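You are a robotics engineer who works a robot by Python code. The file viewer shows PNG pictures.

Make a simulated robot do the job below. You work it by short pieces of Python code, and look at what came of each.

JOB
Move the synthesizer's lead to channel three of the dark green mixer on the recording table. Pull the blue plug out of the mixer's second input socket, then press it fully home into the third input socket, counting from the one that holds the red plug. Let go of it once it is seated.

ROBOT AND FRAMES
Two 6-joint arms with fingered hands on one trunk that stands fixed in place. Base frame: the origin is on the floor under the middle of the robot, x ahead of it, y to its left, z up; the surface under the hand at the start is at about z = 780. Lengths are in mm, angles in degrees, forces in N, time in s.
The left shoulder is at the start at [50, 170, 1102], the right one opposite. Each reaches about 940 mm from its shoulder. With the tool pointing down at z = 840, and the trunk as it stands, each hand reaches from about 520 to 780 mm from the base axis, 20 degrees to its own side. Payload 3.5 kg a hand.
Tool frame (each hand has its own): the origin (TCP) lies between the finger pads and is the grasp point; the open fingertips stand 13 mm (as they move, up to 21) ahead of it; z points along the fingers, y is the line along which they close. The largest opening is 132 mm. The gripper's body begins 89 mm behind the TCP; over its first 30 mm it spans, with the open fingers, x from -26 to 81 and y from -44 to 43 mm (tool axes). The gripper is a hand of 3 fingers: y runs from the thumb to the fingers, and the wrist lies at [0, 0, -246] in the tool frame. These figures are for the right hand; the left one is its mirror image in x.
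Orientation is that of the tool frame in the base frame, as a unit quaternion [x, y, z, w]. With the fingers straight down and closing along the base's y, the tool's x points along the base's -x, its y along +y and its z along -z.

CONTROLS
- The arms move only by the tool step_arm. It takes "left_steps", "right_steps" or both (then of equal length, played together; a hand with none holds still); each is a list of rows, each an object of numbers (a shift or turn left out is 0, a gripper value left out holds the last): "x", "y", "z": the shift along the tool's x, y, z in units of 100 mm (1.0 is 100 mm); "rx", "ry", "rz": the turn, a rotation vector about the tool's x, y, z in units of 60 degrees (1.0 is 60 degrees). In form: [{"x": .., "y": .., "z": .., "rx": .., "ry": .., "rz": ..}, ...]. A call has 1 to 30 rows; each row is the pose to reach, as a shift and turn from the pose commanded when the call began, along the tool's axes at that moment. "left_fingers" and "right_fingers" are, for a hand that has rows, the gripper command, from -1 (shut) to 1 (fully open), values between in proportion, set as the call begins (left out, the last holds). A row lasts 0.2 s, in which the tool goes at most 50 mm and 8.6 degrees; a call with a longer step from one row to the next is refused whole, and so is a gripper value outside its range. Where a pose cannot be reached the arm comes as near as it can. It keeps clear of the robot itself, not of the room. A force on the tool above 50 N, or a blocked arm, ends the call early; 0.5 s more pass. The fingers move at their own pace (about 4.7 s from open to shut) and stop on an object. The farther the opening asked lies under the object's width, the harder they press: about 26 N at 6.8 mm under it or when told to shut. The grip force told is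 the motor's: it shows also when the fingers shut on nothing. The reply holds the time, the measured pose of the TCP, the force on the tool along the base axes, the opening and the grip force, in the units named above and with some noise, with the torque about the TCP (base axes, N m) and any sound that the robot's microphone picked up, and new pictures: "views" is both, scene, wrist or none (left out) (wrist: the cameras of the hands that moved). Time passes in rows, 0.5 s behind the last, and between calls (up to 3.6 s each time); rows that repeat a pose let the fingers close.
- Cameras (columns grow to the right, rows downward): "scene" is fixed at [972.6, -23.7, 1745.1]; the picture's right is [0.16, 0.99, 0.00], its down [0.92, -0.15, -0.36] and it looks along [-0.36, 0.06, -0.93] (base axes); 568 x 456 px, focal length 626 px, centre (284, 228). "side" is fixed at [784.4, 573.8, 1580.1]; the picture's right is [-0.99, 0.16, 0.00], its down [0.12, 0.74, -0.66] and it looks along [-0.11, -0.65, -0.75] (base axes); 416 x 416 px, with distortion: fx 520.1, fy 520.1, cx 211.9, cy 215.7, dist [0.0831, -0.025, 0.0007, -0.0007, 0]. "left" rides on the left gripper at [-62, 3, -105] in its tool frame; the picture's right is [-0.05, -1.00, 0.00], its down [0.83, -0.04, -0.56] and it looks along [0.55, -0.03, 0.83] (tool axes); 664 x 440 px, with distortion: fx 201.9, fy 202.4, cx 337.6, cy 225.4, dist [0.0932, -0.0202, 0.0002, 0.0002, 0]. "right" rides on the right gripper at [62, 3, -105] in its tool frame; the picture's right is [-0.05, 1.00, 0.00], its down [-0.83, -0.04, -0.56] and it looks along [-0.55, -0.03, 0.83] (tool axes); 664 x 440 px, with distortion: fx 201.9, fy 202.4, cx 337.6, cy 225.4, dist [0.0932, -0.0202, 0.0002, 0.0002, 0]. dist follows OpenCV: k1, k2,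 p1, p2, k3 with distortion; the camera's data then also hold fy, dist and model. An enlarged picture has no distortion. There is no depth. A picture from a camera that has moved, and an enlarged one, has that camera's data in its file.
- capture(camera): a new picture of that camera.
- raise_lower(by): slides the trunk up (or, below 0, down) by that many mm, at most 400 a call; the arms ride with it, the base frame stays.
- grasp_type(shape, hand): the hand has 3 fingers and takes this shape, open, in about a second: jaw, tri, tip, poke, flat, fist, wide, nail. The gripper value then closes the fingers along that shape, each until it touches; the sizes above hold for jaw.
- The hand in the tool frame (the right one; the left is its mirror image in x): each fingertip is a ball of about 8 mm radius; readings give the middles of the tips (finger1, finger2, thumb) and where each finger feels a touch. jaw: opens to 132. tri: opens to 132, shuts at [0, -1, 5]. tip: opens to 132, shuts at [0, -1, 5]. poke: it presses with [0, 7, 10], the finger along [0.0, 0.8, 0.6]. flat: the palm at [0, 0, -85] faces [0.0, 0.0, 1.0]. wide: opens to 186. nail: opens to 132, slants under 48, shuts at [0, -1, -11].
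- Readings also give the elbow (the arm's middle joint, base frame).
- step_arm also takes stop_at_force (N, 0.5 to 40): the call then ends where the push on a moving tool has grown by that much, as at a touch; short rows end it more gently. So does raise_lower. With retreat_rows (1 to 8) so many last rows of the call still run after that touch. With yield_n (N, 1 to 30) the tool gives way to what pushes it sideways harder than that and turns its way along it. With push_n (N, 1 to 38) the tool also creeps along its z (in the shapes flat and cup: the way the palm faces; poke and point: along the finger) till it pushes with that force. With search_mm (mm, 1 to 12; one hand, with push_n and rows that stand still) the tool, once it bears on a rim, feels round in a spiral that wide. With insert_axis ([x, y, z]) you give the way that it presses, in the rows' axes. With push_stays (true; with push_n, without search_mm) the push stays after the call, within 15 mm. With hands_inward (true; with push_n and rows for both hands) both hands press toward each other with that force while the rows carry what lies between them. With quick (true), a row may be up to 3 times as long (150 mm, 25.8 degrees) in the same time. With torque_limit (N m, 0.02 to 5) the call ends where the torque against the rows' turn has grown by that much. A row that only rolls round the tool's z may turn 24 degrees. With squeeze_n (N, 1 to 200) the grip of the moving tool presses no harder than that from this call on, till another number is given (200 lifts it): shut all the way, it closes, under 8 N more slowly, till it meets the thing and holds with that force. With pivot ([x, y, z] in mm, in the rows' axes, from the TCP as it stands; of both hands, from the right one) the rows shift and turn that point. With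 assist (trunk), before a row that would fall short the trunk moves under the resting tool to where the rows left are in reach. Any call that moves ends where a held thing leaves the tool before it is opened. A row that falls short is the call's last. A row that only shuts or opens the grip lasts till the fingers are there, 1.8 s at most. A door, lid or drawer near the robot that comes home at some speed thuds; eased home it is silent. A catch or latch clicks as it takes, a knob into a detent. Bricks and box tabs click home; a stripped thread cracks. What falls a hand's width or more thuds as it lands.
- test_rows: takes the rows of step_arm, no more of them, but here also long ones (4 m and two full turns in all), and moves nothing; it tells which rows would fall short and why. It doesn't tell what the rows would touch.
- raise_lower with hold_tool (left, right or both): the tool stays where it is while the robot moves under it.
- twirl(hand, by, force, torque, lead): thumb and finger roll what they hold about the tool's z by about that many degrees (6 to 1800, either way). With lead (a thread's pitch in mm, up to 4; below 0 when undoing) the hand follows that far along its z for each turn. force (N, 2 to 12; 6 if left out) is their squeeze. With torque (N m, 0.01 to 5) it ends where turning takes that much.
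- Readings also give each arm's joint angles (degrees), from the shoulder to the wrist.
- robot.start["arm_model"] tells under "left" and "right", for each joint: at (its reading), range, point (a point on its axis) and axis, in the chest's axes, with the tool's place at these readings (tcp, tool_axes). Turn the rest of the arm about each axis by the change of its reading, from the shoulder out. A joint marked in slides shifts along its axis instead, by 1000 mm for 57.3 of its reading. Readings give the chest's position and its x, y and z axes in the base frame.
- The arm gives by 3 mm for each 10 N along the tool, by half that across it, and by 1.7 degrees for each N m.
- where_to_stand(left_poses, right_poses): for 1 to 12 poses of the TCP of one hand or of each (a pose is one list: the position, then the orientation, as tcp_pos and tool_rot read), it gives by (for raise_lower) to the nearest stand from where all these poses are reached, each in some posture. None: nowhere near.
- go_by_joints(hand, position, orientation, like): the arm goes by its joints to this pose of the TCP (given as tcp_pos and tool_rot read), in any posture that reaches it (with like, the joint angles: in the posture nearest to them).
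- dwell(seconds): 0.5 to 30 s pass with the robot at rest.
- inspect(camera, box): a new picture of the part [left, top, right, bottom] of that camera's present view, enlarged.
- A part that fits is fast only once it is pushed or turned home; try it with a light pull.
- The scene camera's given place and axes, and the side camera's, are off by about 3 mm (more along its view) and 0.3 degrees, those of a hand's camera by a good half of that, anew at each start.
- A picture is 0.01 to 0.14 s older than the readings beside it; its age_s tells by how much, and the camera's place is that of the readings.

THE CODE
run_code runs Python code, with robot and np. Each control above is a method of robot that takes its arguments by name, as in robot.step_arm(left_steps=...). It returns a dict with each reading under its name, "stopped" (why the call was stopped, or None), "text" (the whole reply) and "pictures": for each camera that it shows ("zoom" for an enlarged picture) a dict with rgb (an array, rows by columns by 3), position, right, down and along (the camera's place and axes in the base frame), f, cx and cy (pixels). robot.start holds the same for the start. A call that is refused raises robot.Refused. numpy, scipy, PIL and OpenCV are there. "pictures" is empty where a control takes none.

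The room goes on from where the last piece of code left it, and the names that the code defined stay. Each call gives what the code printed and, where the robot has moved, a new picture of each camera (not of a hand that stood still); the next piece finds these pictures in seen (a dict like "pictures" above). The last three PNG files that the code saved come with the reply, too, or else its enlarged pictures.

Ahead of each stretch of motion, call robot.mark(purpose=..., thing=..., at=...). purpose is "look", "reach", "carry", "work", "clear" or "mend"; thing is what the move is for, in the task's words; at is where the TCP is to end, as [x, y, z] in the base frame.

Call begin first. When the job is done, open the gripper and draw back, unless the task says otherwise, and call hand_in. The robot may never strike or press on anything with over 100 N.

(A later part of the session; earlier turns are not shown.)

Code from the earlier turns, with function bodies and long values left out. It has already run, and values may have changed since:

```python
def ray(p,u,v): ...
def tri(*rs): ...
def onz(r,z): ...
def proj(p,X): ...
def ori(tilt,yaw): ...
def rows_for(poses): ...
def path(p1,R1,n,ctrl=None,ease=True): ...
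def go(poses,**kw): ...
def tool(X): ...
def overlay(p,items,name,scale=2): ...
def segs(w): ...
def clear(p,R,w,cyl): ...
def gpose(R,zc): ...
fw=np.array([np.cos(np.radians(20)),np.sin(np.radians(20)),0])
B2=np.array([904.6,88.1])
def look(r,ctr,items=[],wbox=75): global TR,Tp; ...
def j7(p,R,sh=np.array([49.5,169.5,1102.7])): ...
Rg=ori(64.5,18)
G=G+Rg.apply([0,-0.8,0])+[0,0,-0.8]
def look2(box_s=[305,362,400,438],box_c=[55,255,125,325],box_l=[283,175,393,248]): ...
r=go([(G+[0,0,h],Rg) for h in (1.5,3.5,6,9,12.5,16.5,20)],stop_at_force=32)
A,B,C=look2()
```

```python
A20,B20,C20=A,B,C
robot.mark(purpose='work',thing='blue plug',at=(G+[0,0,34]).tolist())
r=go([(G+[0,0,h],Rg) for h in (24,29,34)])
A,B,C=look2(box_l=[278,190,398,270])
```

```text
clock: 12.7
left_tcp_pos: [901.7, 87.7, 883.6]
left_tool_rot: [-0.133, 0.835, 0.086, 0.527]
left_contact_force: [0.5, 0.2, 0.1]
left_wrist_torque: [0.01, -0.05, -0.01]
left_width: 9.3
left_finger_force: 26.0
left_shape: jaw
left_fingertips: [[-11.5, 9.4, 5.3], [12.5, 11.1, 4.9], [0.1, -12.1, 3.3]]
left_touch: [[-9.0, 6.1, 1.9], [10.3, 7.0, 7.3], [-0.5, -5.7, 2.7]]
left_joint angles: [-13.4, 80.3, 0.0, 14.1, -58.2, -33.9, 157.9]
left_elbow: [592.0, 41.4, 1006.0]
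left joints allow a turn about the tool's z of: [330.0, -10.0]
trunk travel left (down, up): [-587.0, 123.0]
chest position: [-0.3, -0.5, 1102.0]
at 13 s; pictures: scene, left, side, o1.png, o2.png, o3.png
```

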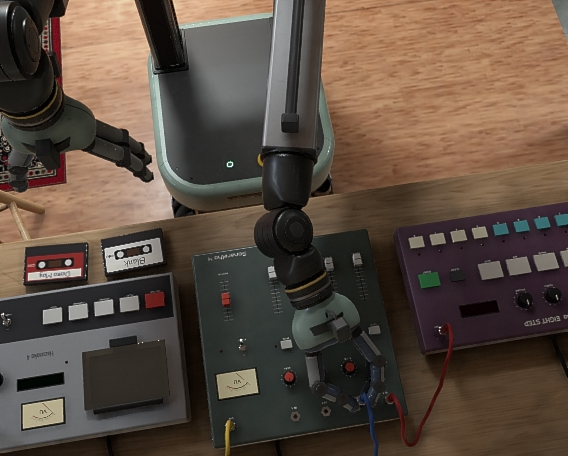

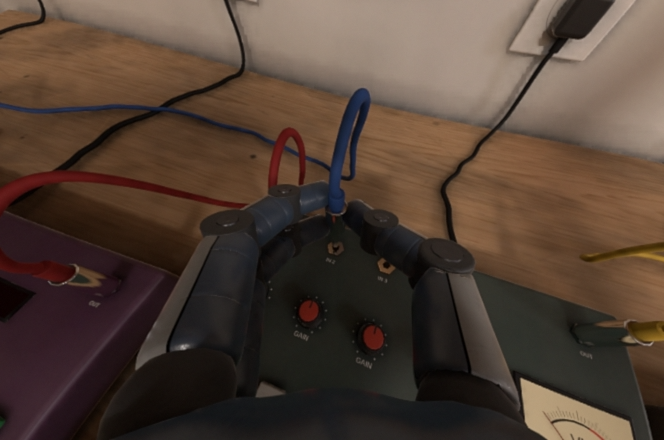

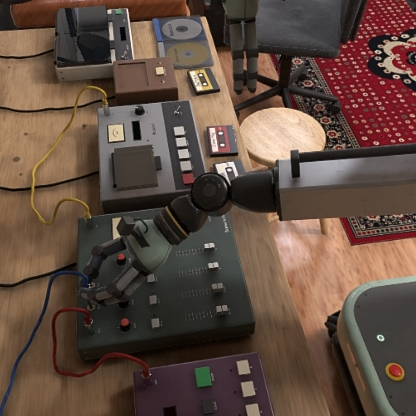

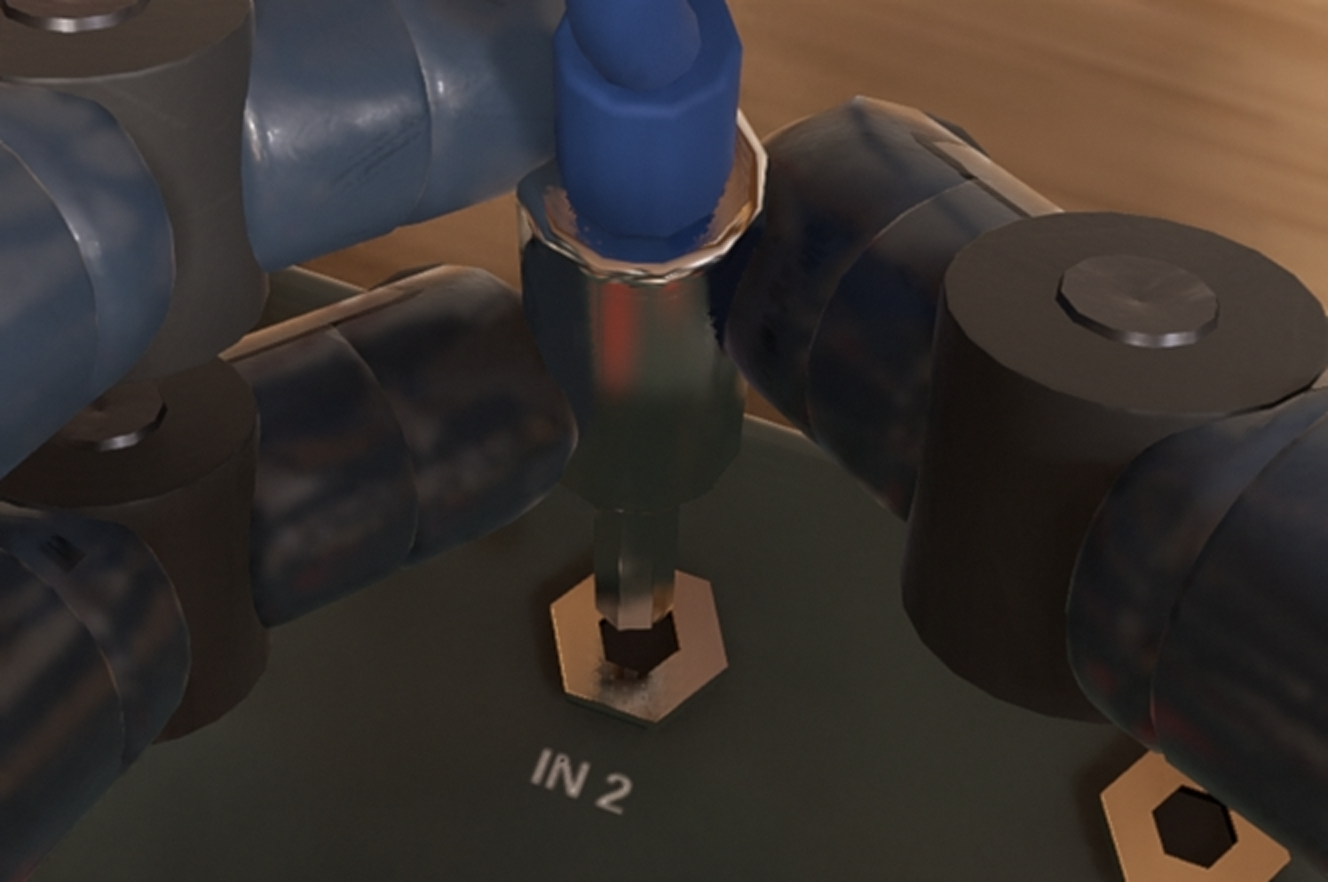

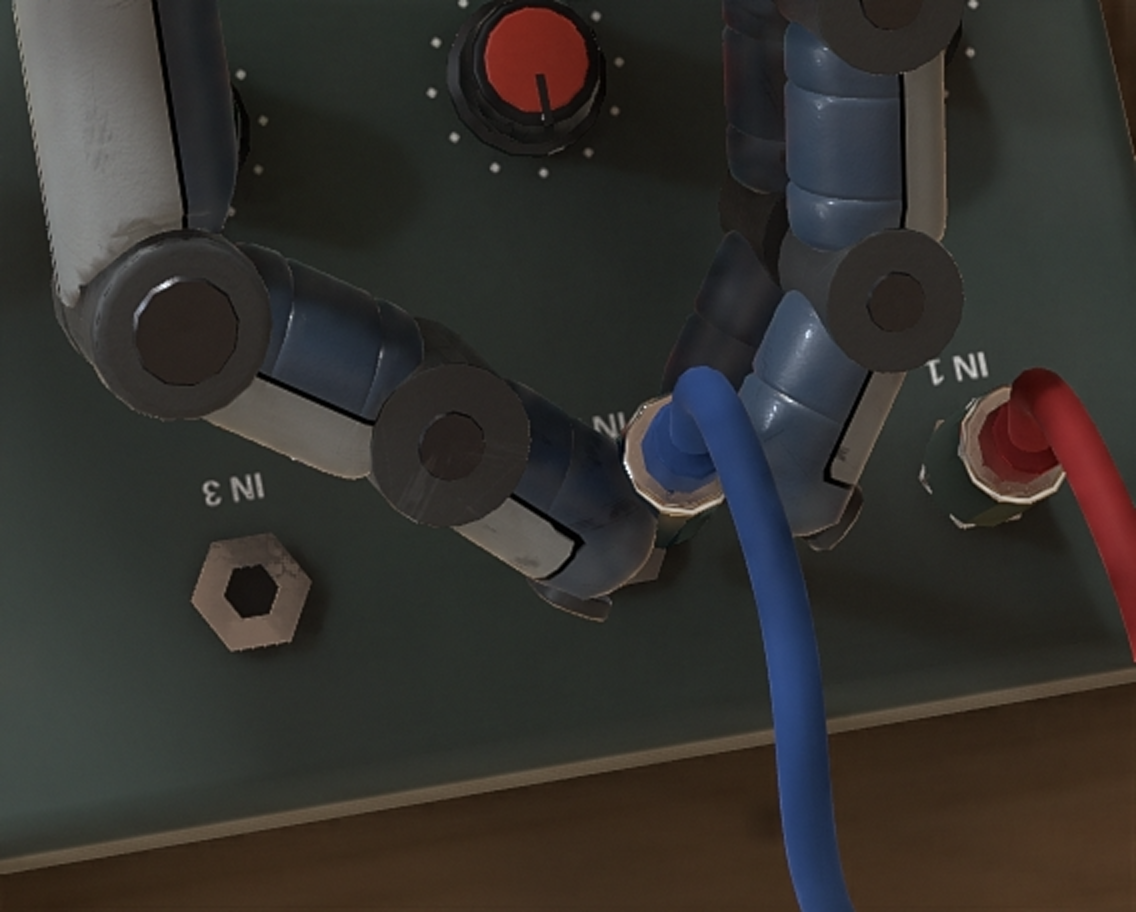

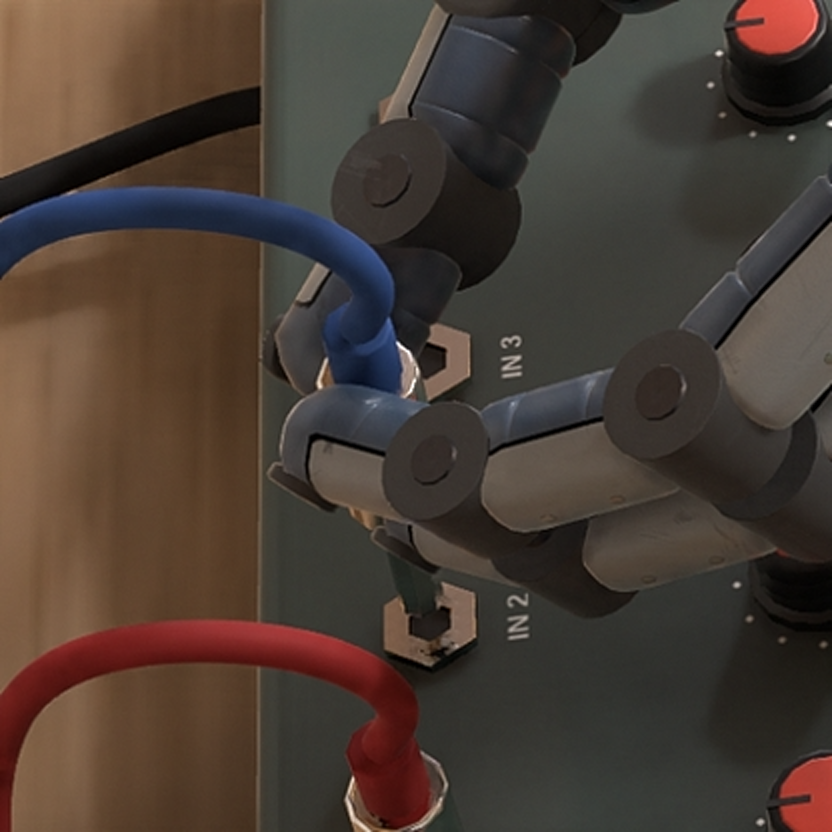

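```python
A34,B34,C34=A,B,C
tip=tri(ray(A,635/2,600/2),ray(C,421/2,597/2))[0];hole=tri(ray(A,639/2,643/2),ray(C,430/2,622/2))[0]
print(tip,hole,tip-hole)
assert (tip-hole)[2]>2.5
G3=G+[0,-43.9,0]
robot.mark(purpose='carry',thing='blue plug',at=(G3+[0,0,32]).tolist())
r=go(path(G3+[0,0,32],Rg,8,ctrl=(G+G3)/2+[0,0,44]))
A,B,C=look2(box_l=[278,190,398,270],box_s=[280,368,375,444],box_c=[62,245,122,305])
```

```text
[906.32  88.05 828.1 ] [906.37  87.45 820.54] [-0.04  0.6   7.56]
clock: 14.8
left_tcp_pos: [901.8, 43.0, 880.6]
left_tool_rot: [-0.133, 0.835, 0.086, 0.527]
left_contact_force: [-0.6, 0.2, -0.4]
left_wrist_torque: [-0.01, -0.01, -0.01]
left_width: 9.3
left_finger_force: 25.7
left_shape: jaw
left_fingertips: [[-11.5, 9.4, 5.3], [12.5, 11.1, 4.9], [0.1, -12.1, 3.3]]
left_touch: [[-8.3, 6.1, 1.8], [9.9, 6.9, 5.8], [-0.1, -5.2, 3.3]]
left_joint angles: [-17.1, 80.3, 0.0, 14.8, -60.3, -37.1, 161.3]
left_elbow: [595.2, 1.1, 1002.4]
left joints allow a turn about the tool's z of: [330.0, -10.0]
trunk travel left (down, up): [-587.0, 123.0]
chest position: [-0.2, -0.6, 1102.0]
at 15 s; pictures: scene, left, side, o1.png, o2.png, o3.png
```

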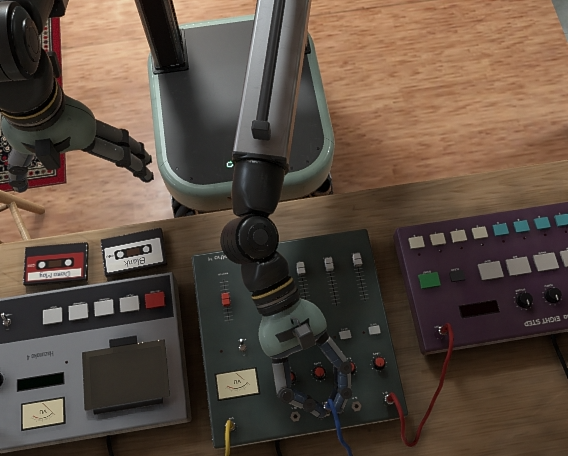

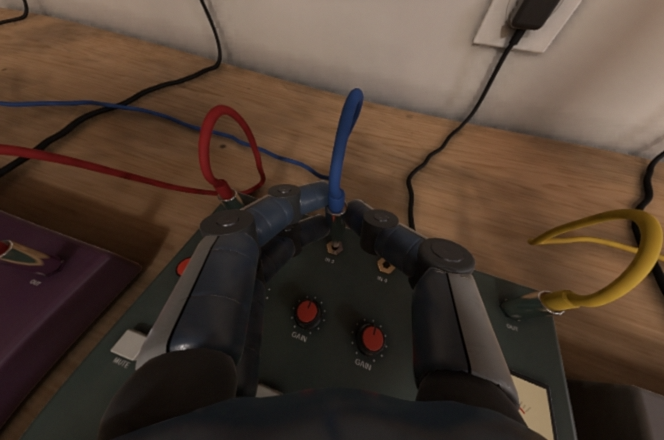

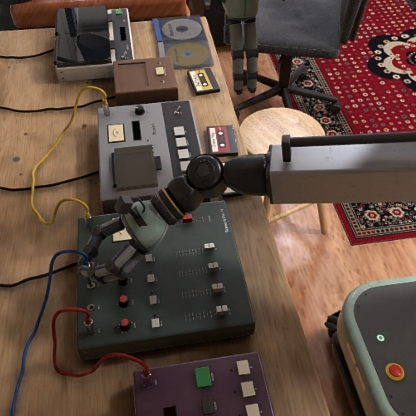

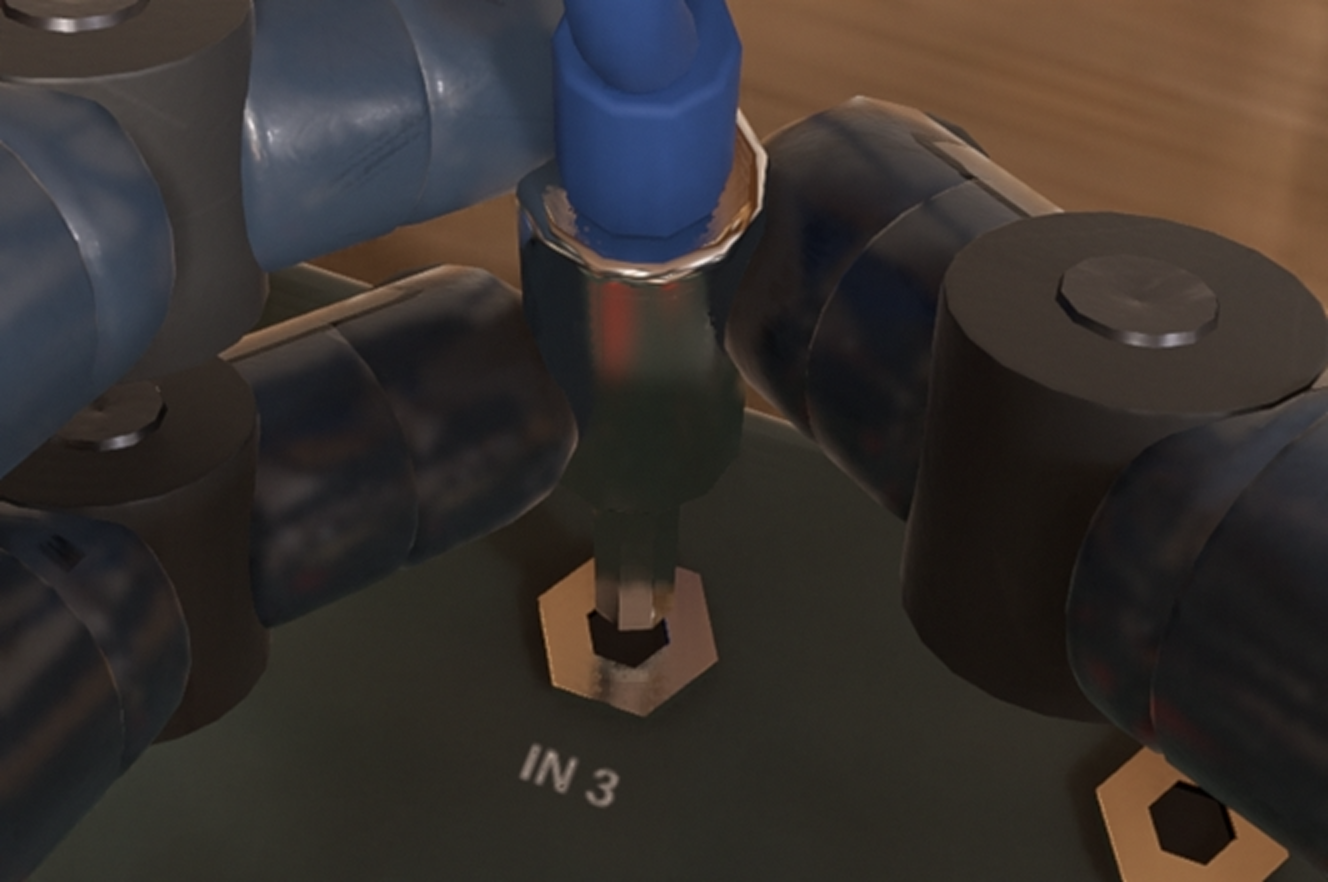

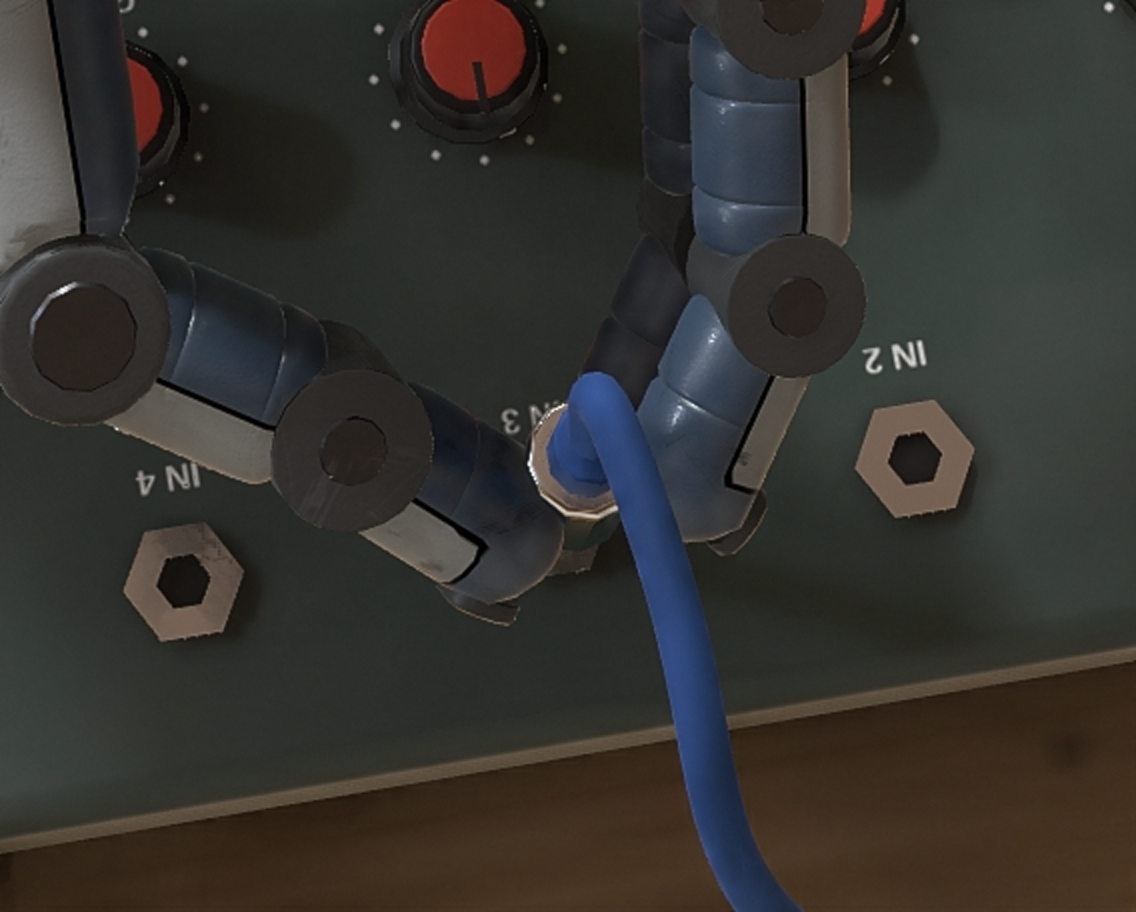

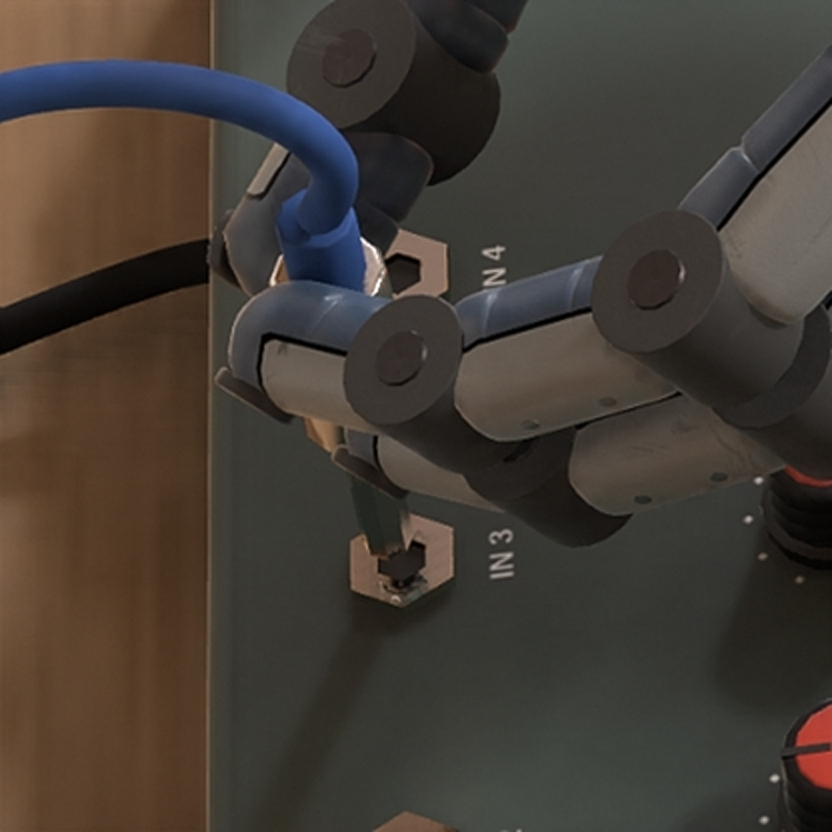

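```python
tip=tri(ray(A,635/2,601/2),ray(C,391/2,538/2))[0];hole=tri(ray(A,628/2,635/2),ray(C,402/2,563/2))[0]
d=tip-hole;print(d)
G3=G3-np.clip([d[0],d[1],0],-0.8,0.8)
robot.mark(purpose='work',thing='blue plug into the third input socket',at=G3.tolist())
r=go([(G3+[0,0,h],Rg) for h in (30.5,29,27.5,26,24.5,22.5,20,17,14,11)],stop_at_force=7)
A,B,C=look2(box_l=[278,190,398,270],box_s=[280,368,375,444],box_c=[62,245,122,305])
```

```text
[ 0.45 -0.21  5.37]
clock: 17.2
left_tcp_pos: [900.0, 42.7, 859.5]
left_tool_rot: [-0.133, 0.835, 0.086, 0.527]
left_contact_force: [0.6, 0.0, 0.0]
left_wrist_torque: [0.01, -0.02, -0.01]
left_width: 9.5
left_finger_force: 25.6
left_shape: jaw
left_fingertips: [[-10.8, 10.0, 4.4], [12.5, 11.1, 4.9], [0.1, -12.1, 3.3]]
left_touch: [[-9.0, 5.6, 1.8], [10.4, 6.5, 7.6], [0.2, -5.9, 2.4]]
left_joint angles: [-17.1, 78.6, 0.0, 15.0, -62.3, -36.2, 163.8]
left_elbow: [595.2, -2.2, 986.1]
left joints allow a turn about the tool's z of: [330.0, -10.0]
trunk travel left (down, up): [-587.0, 123.0]
chest position: [-0.2, -0.6, 1102.0]
at 17 s; pictures: scene, left, side, o1.png, o2.png, o3.png
```

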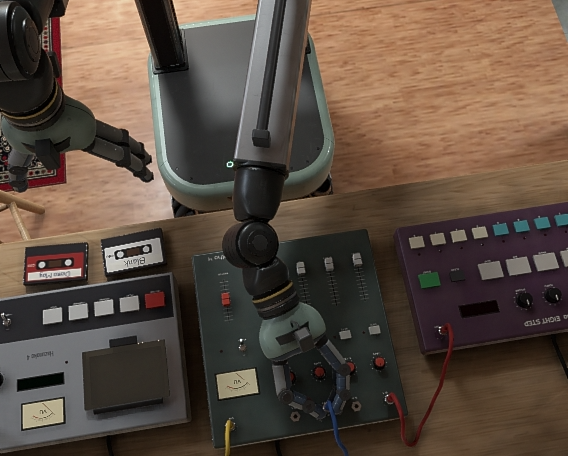

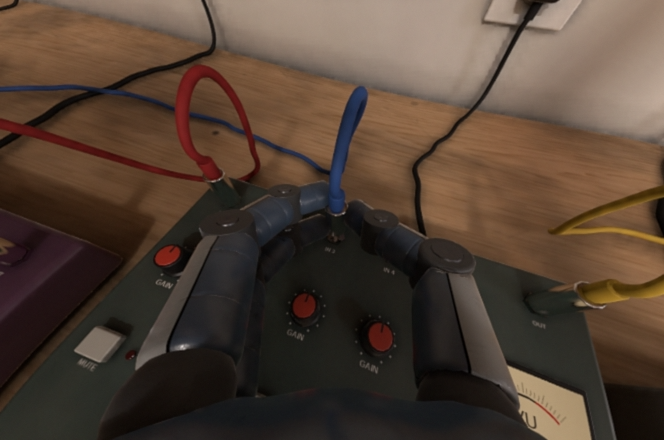

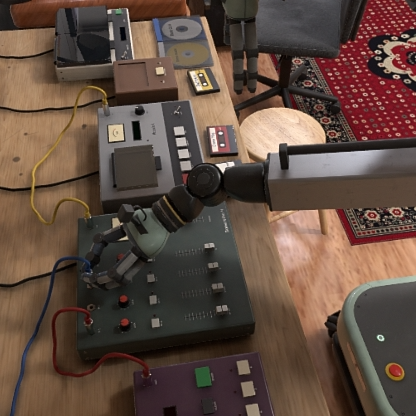

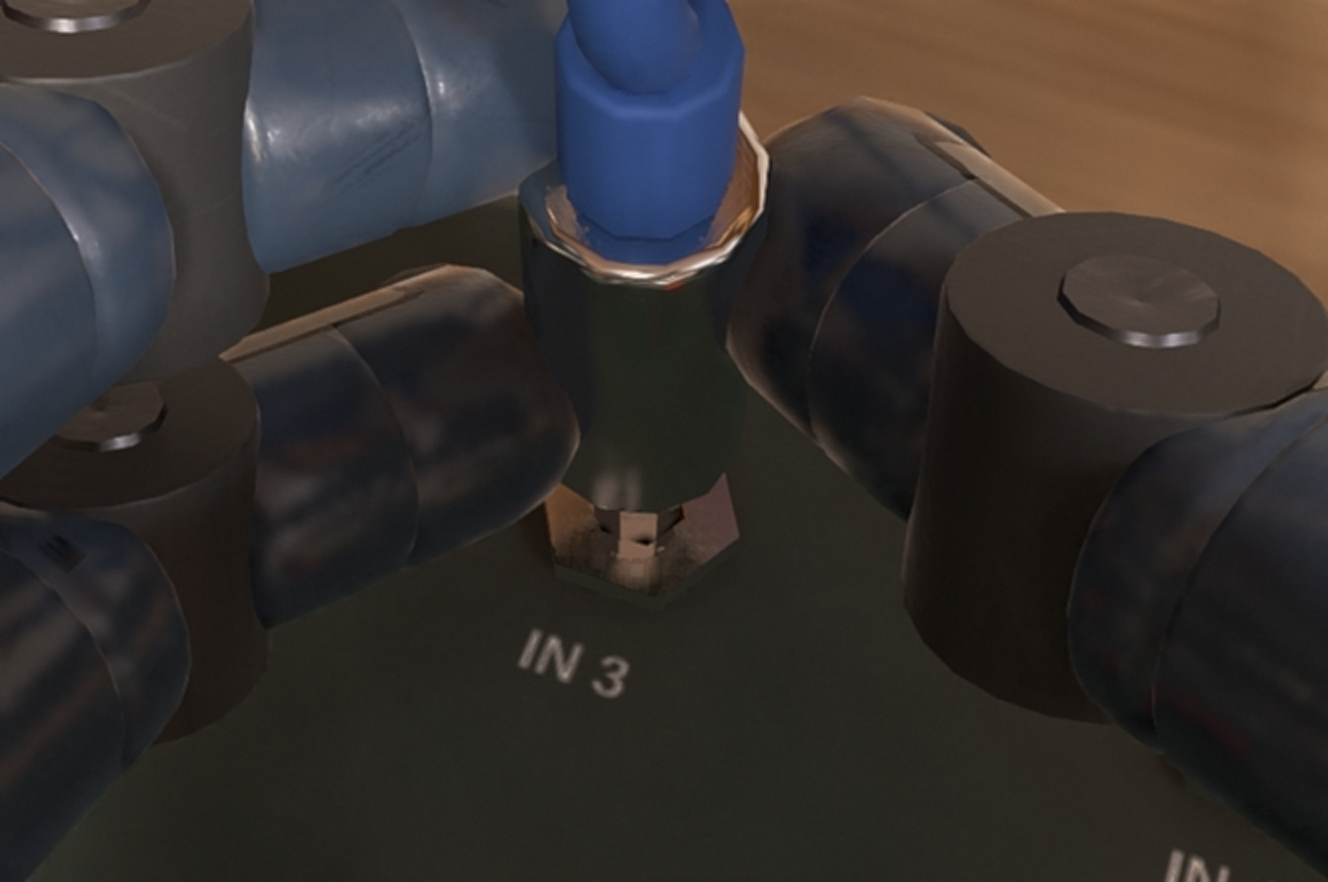

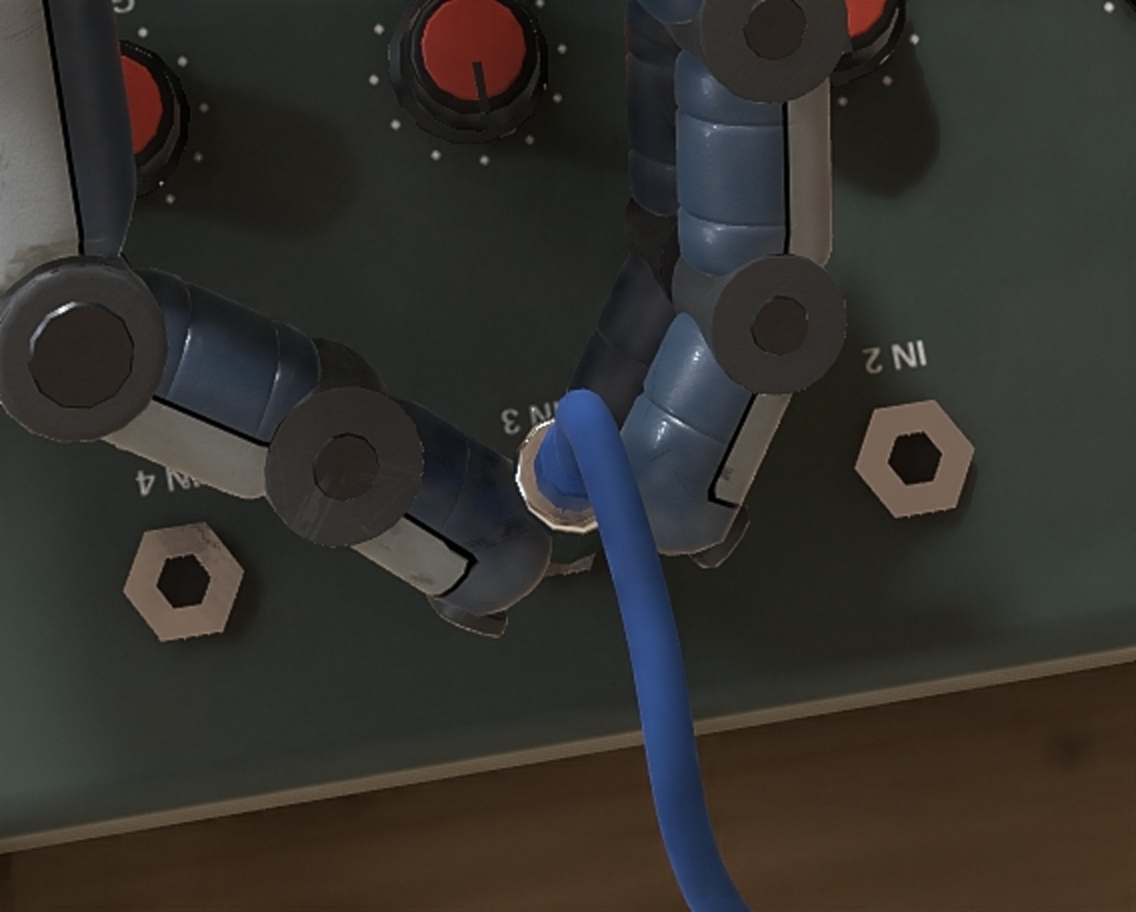

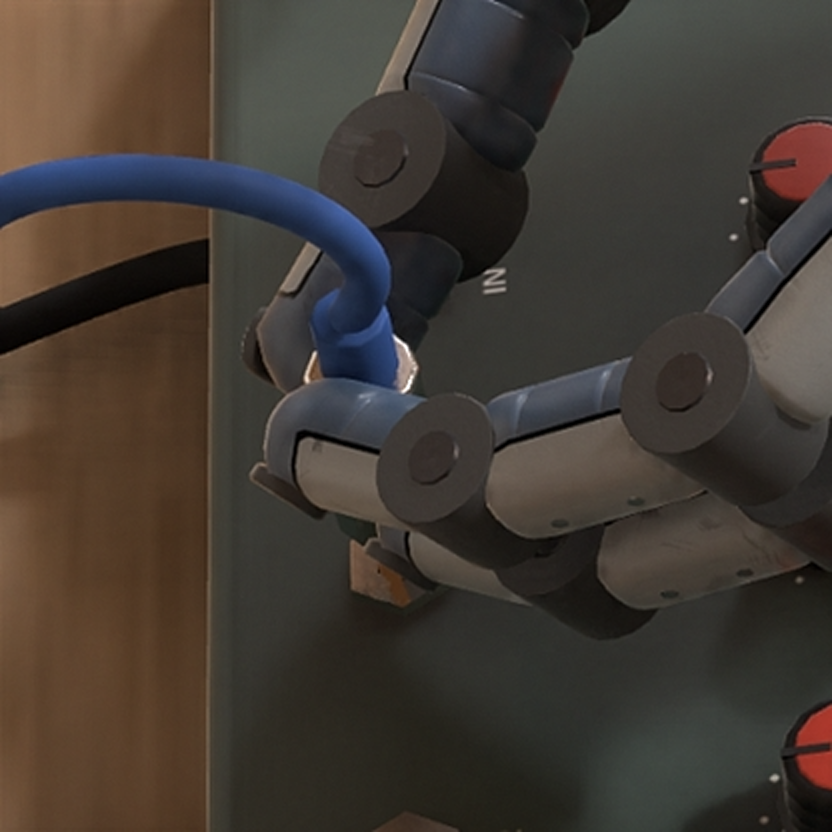

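```python
robot.mark(purpose='work',thing='blue plug into the third input socket',at=G3.tolist())
r=go([(G3+[0,0,h]+fw*f_,Rg) for h,f_ in ((8.5,0),(6,0),(4,0),(2.5,.1),(1,.3),(0,.5),(-1,.7),(-2,.9),(-2.5,1),(-2.5,1),(-2.5,1))],stop_at_force=24)
print(r['stopped'])
A,B,C=look2(box_s=[280,368,375,444],box_c=[62,245,122,305])
```

```text
clock: 19.5
left_tcp_pos: [902.0, 43.7, 847.9]
left_tool_rot: [-0.133, 0.835, 0.085, 0.528]
left_contact_force: [0.5, -0.6, 4.7]
left_mean force: [0.75, -1.08, 4.62]
left_wrist_torque: [0.07, 0.02, -0.02]
left_width: 10.0
left_finger_force: 26.3
left_shape: jaw
left_fingertips: [[-10.8, 10.0, 4.4], [12.4, 10.6, 4.5], [0.1, -12.1, 3.3]]
left_touch: [[-10.0, 6.5, 2.0], [9.5, 6.0, 6.7], [-0.2, -5.6, 3.0]]
left_joint angles: [-17.0, 77.6, 0.0, 15.2, -63.6, -35.6, 165.3]
left_elbow: [595.4, 2.2, 976.8]
left joints allow a turn about the tool's z of: [330.0, 0.0]
trunk travel left (down, up): [-587.0, 123.0]
chest position: [-0.7, -0.7, 1102.1]
heard: snap
None
at 20 s; pictures: scene, left, side, o1.png, o2.png, o3.png
```

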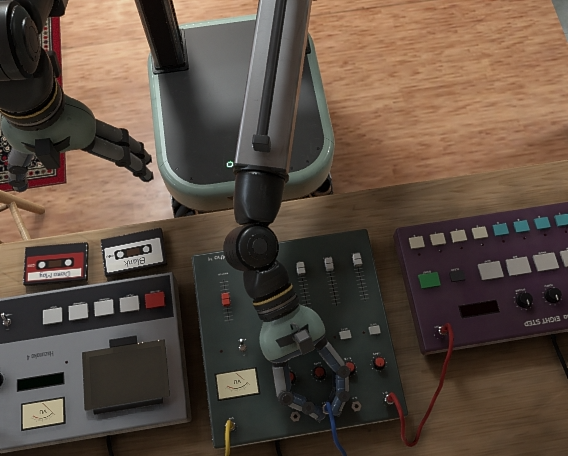

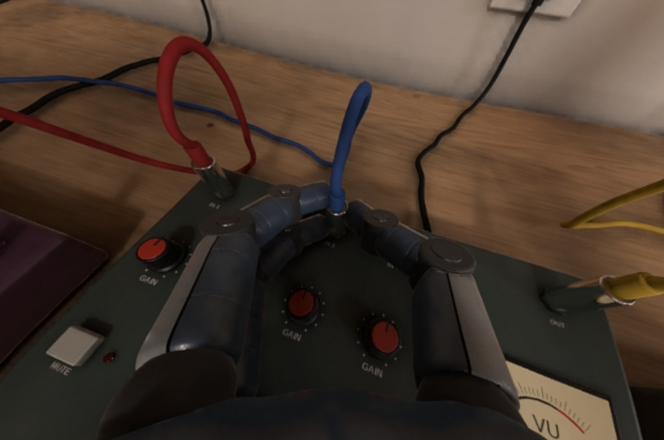

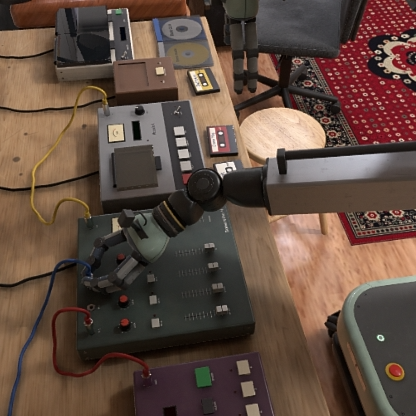

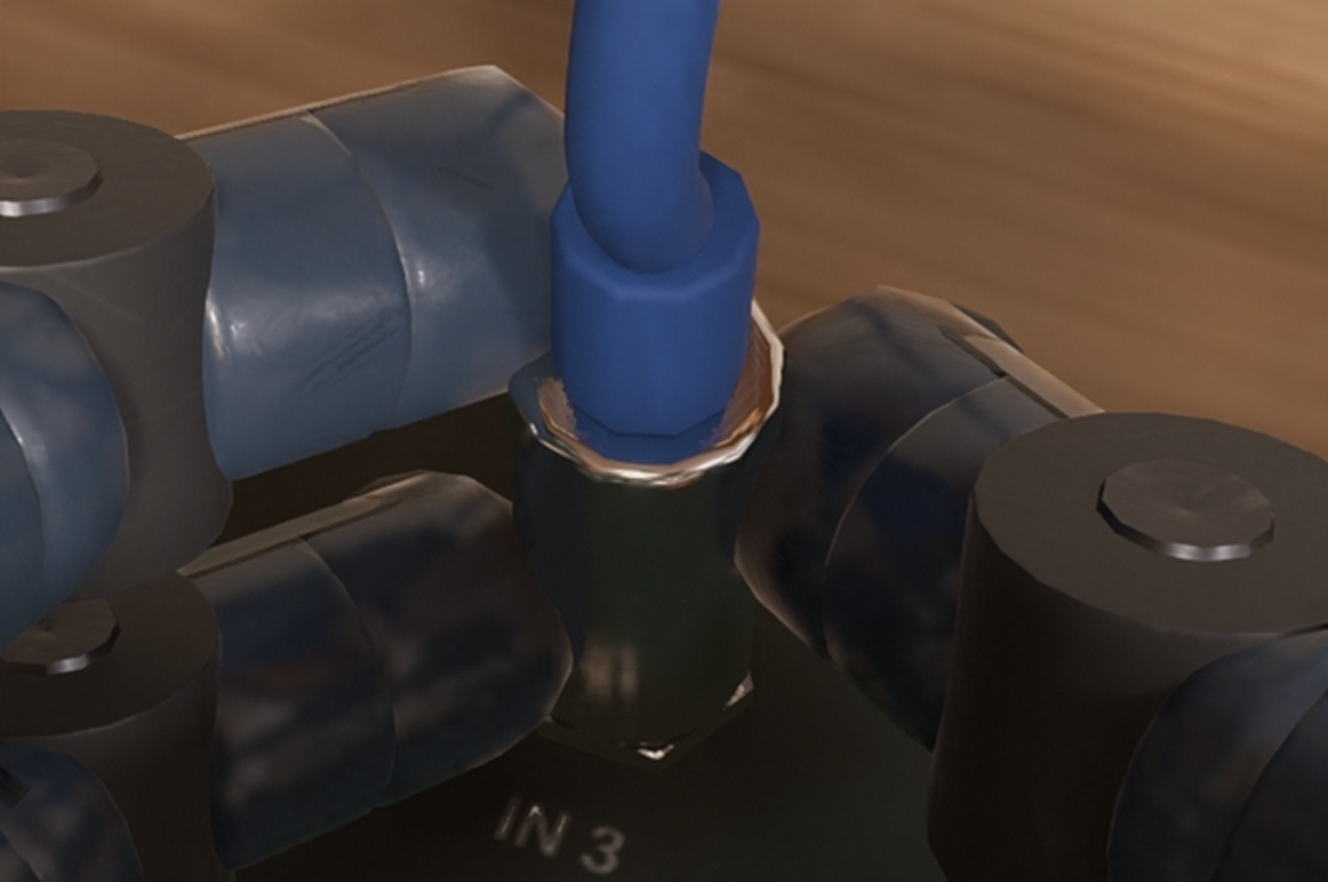

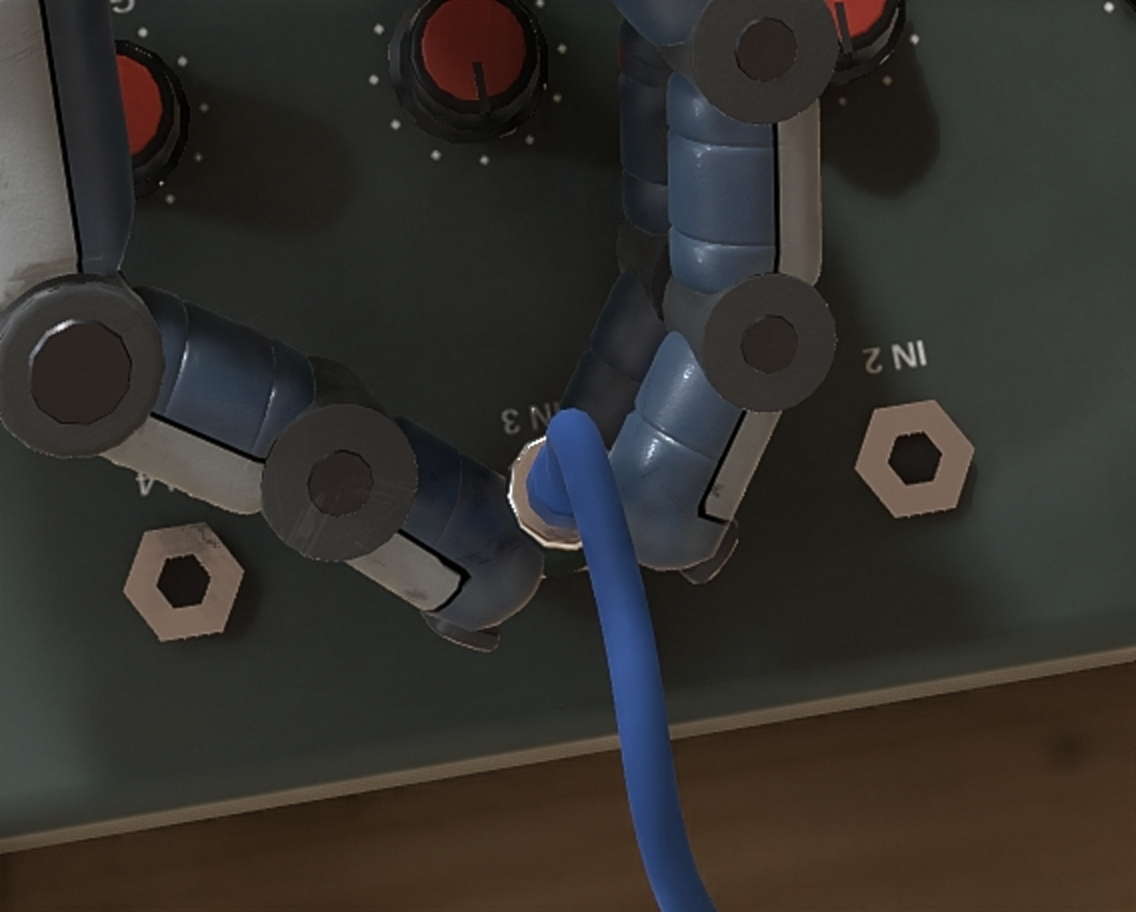

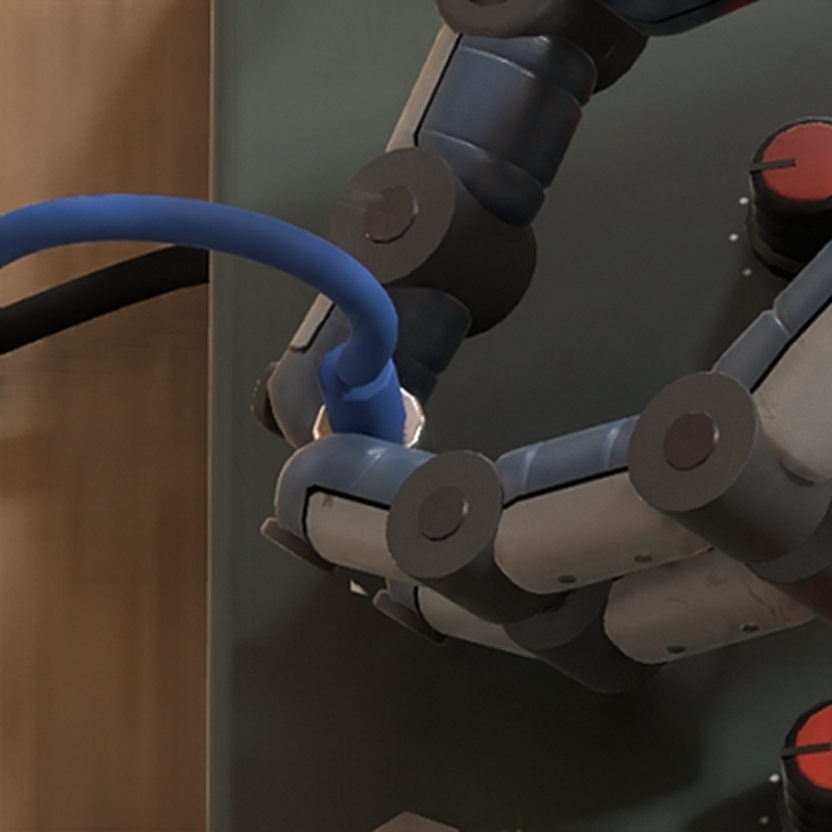

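```python
Ah=A
robot.mark(purpose='work',thing='blue plug, light pull to check the seat',at=(G3+[0,0,0.5]).tolist())
r=go([(G3+[0,0,h]+fw*f_,Rg) for h,f_ in ((-1.2,.7),(-0.2,.4),(0.5,.3),(0.5,.3),(0.5,.3),(0.5,.3))])
A,B,C=look2(box_s=[280,368,375,444],box_c=[62,245,122,305])
```

```text
clock: 20.8
left_tcp_pos: [902.0, 43.7, 848.2]
left_tool_rot: [-0.133, 0.834, 0.086, 0.528]
left_contact_force: [1.4, -2.1, 1.7]
left_mean force: [1.93, -1.76, 1.29]
left_wrist_torque: [0.04, 0.0, 0.01]
left_width: 10.0
left_finger_force: 25.9
left_shape: jaw
left_fingertips: [[-10.8, 10.0, 4.4], [12.4, 10.6, 4.5], [0.1, -12.1, 3.3]]
left_touch: [[-8.7, 6.0, 1.7], [9.8, 5.6, 5.1], [0.1, -6.9, 2.9]]
left_joint angles: [-17.0, 77.7, 0.0, 15.2, -63.4, -35.7, 165.0]
left_elbow: [600.1, 1.3, 978.5]
left joints allow a turn about the tool's z of: [330.0, 0.0]
trunk travel left (down, up): [-587.0, 123.0]
chest position: [-0.2, -0.7, 1102.0]
at 21 s; pictures: scene, side, o1.png, o2.png, o3.png
```

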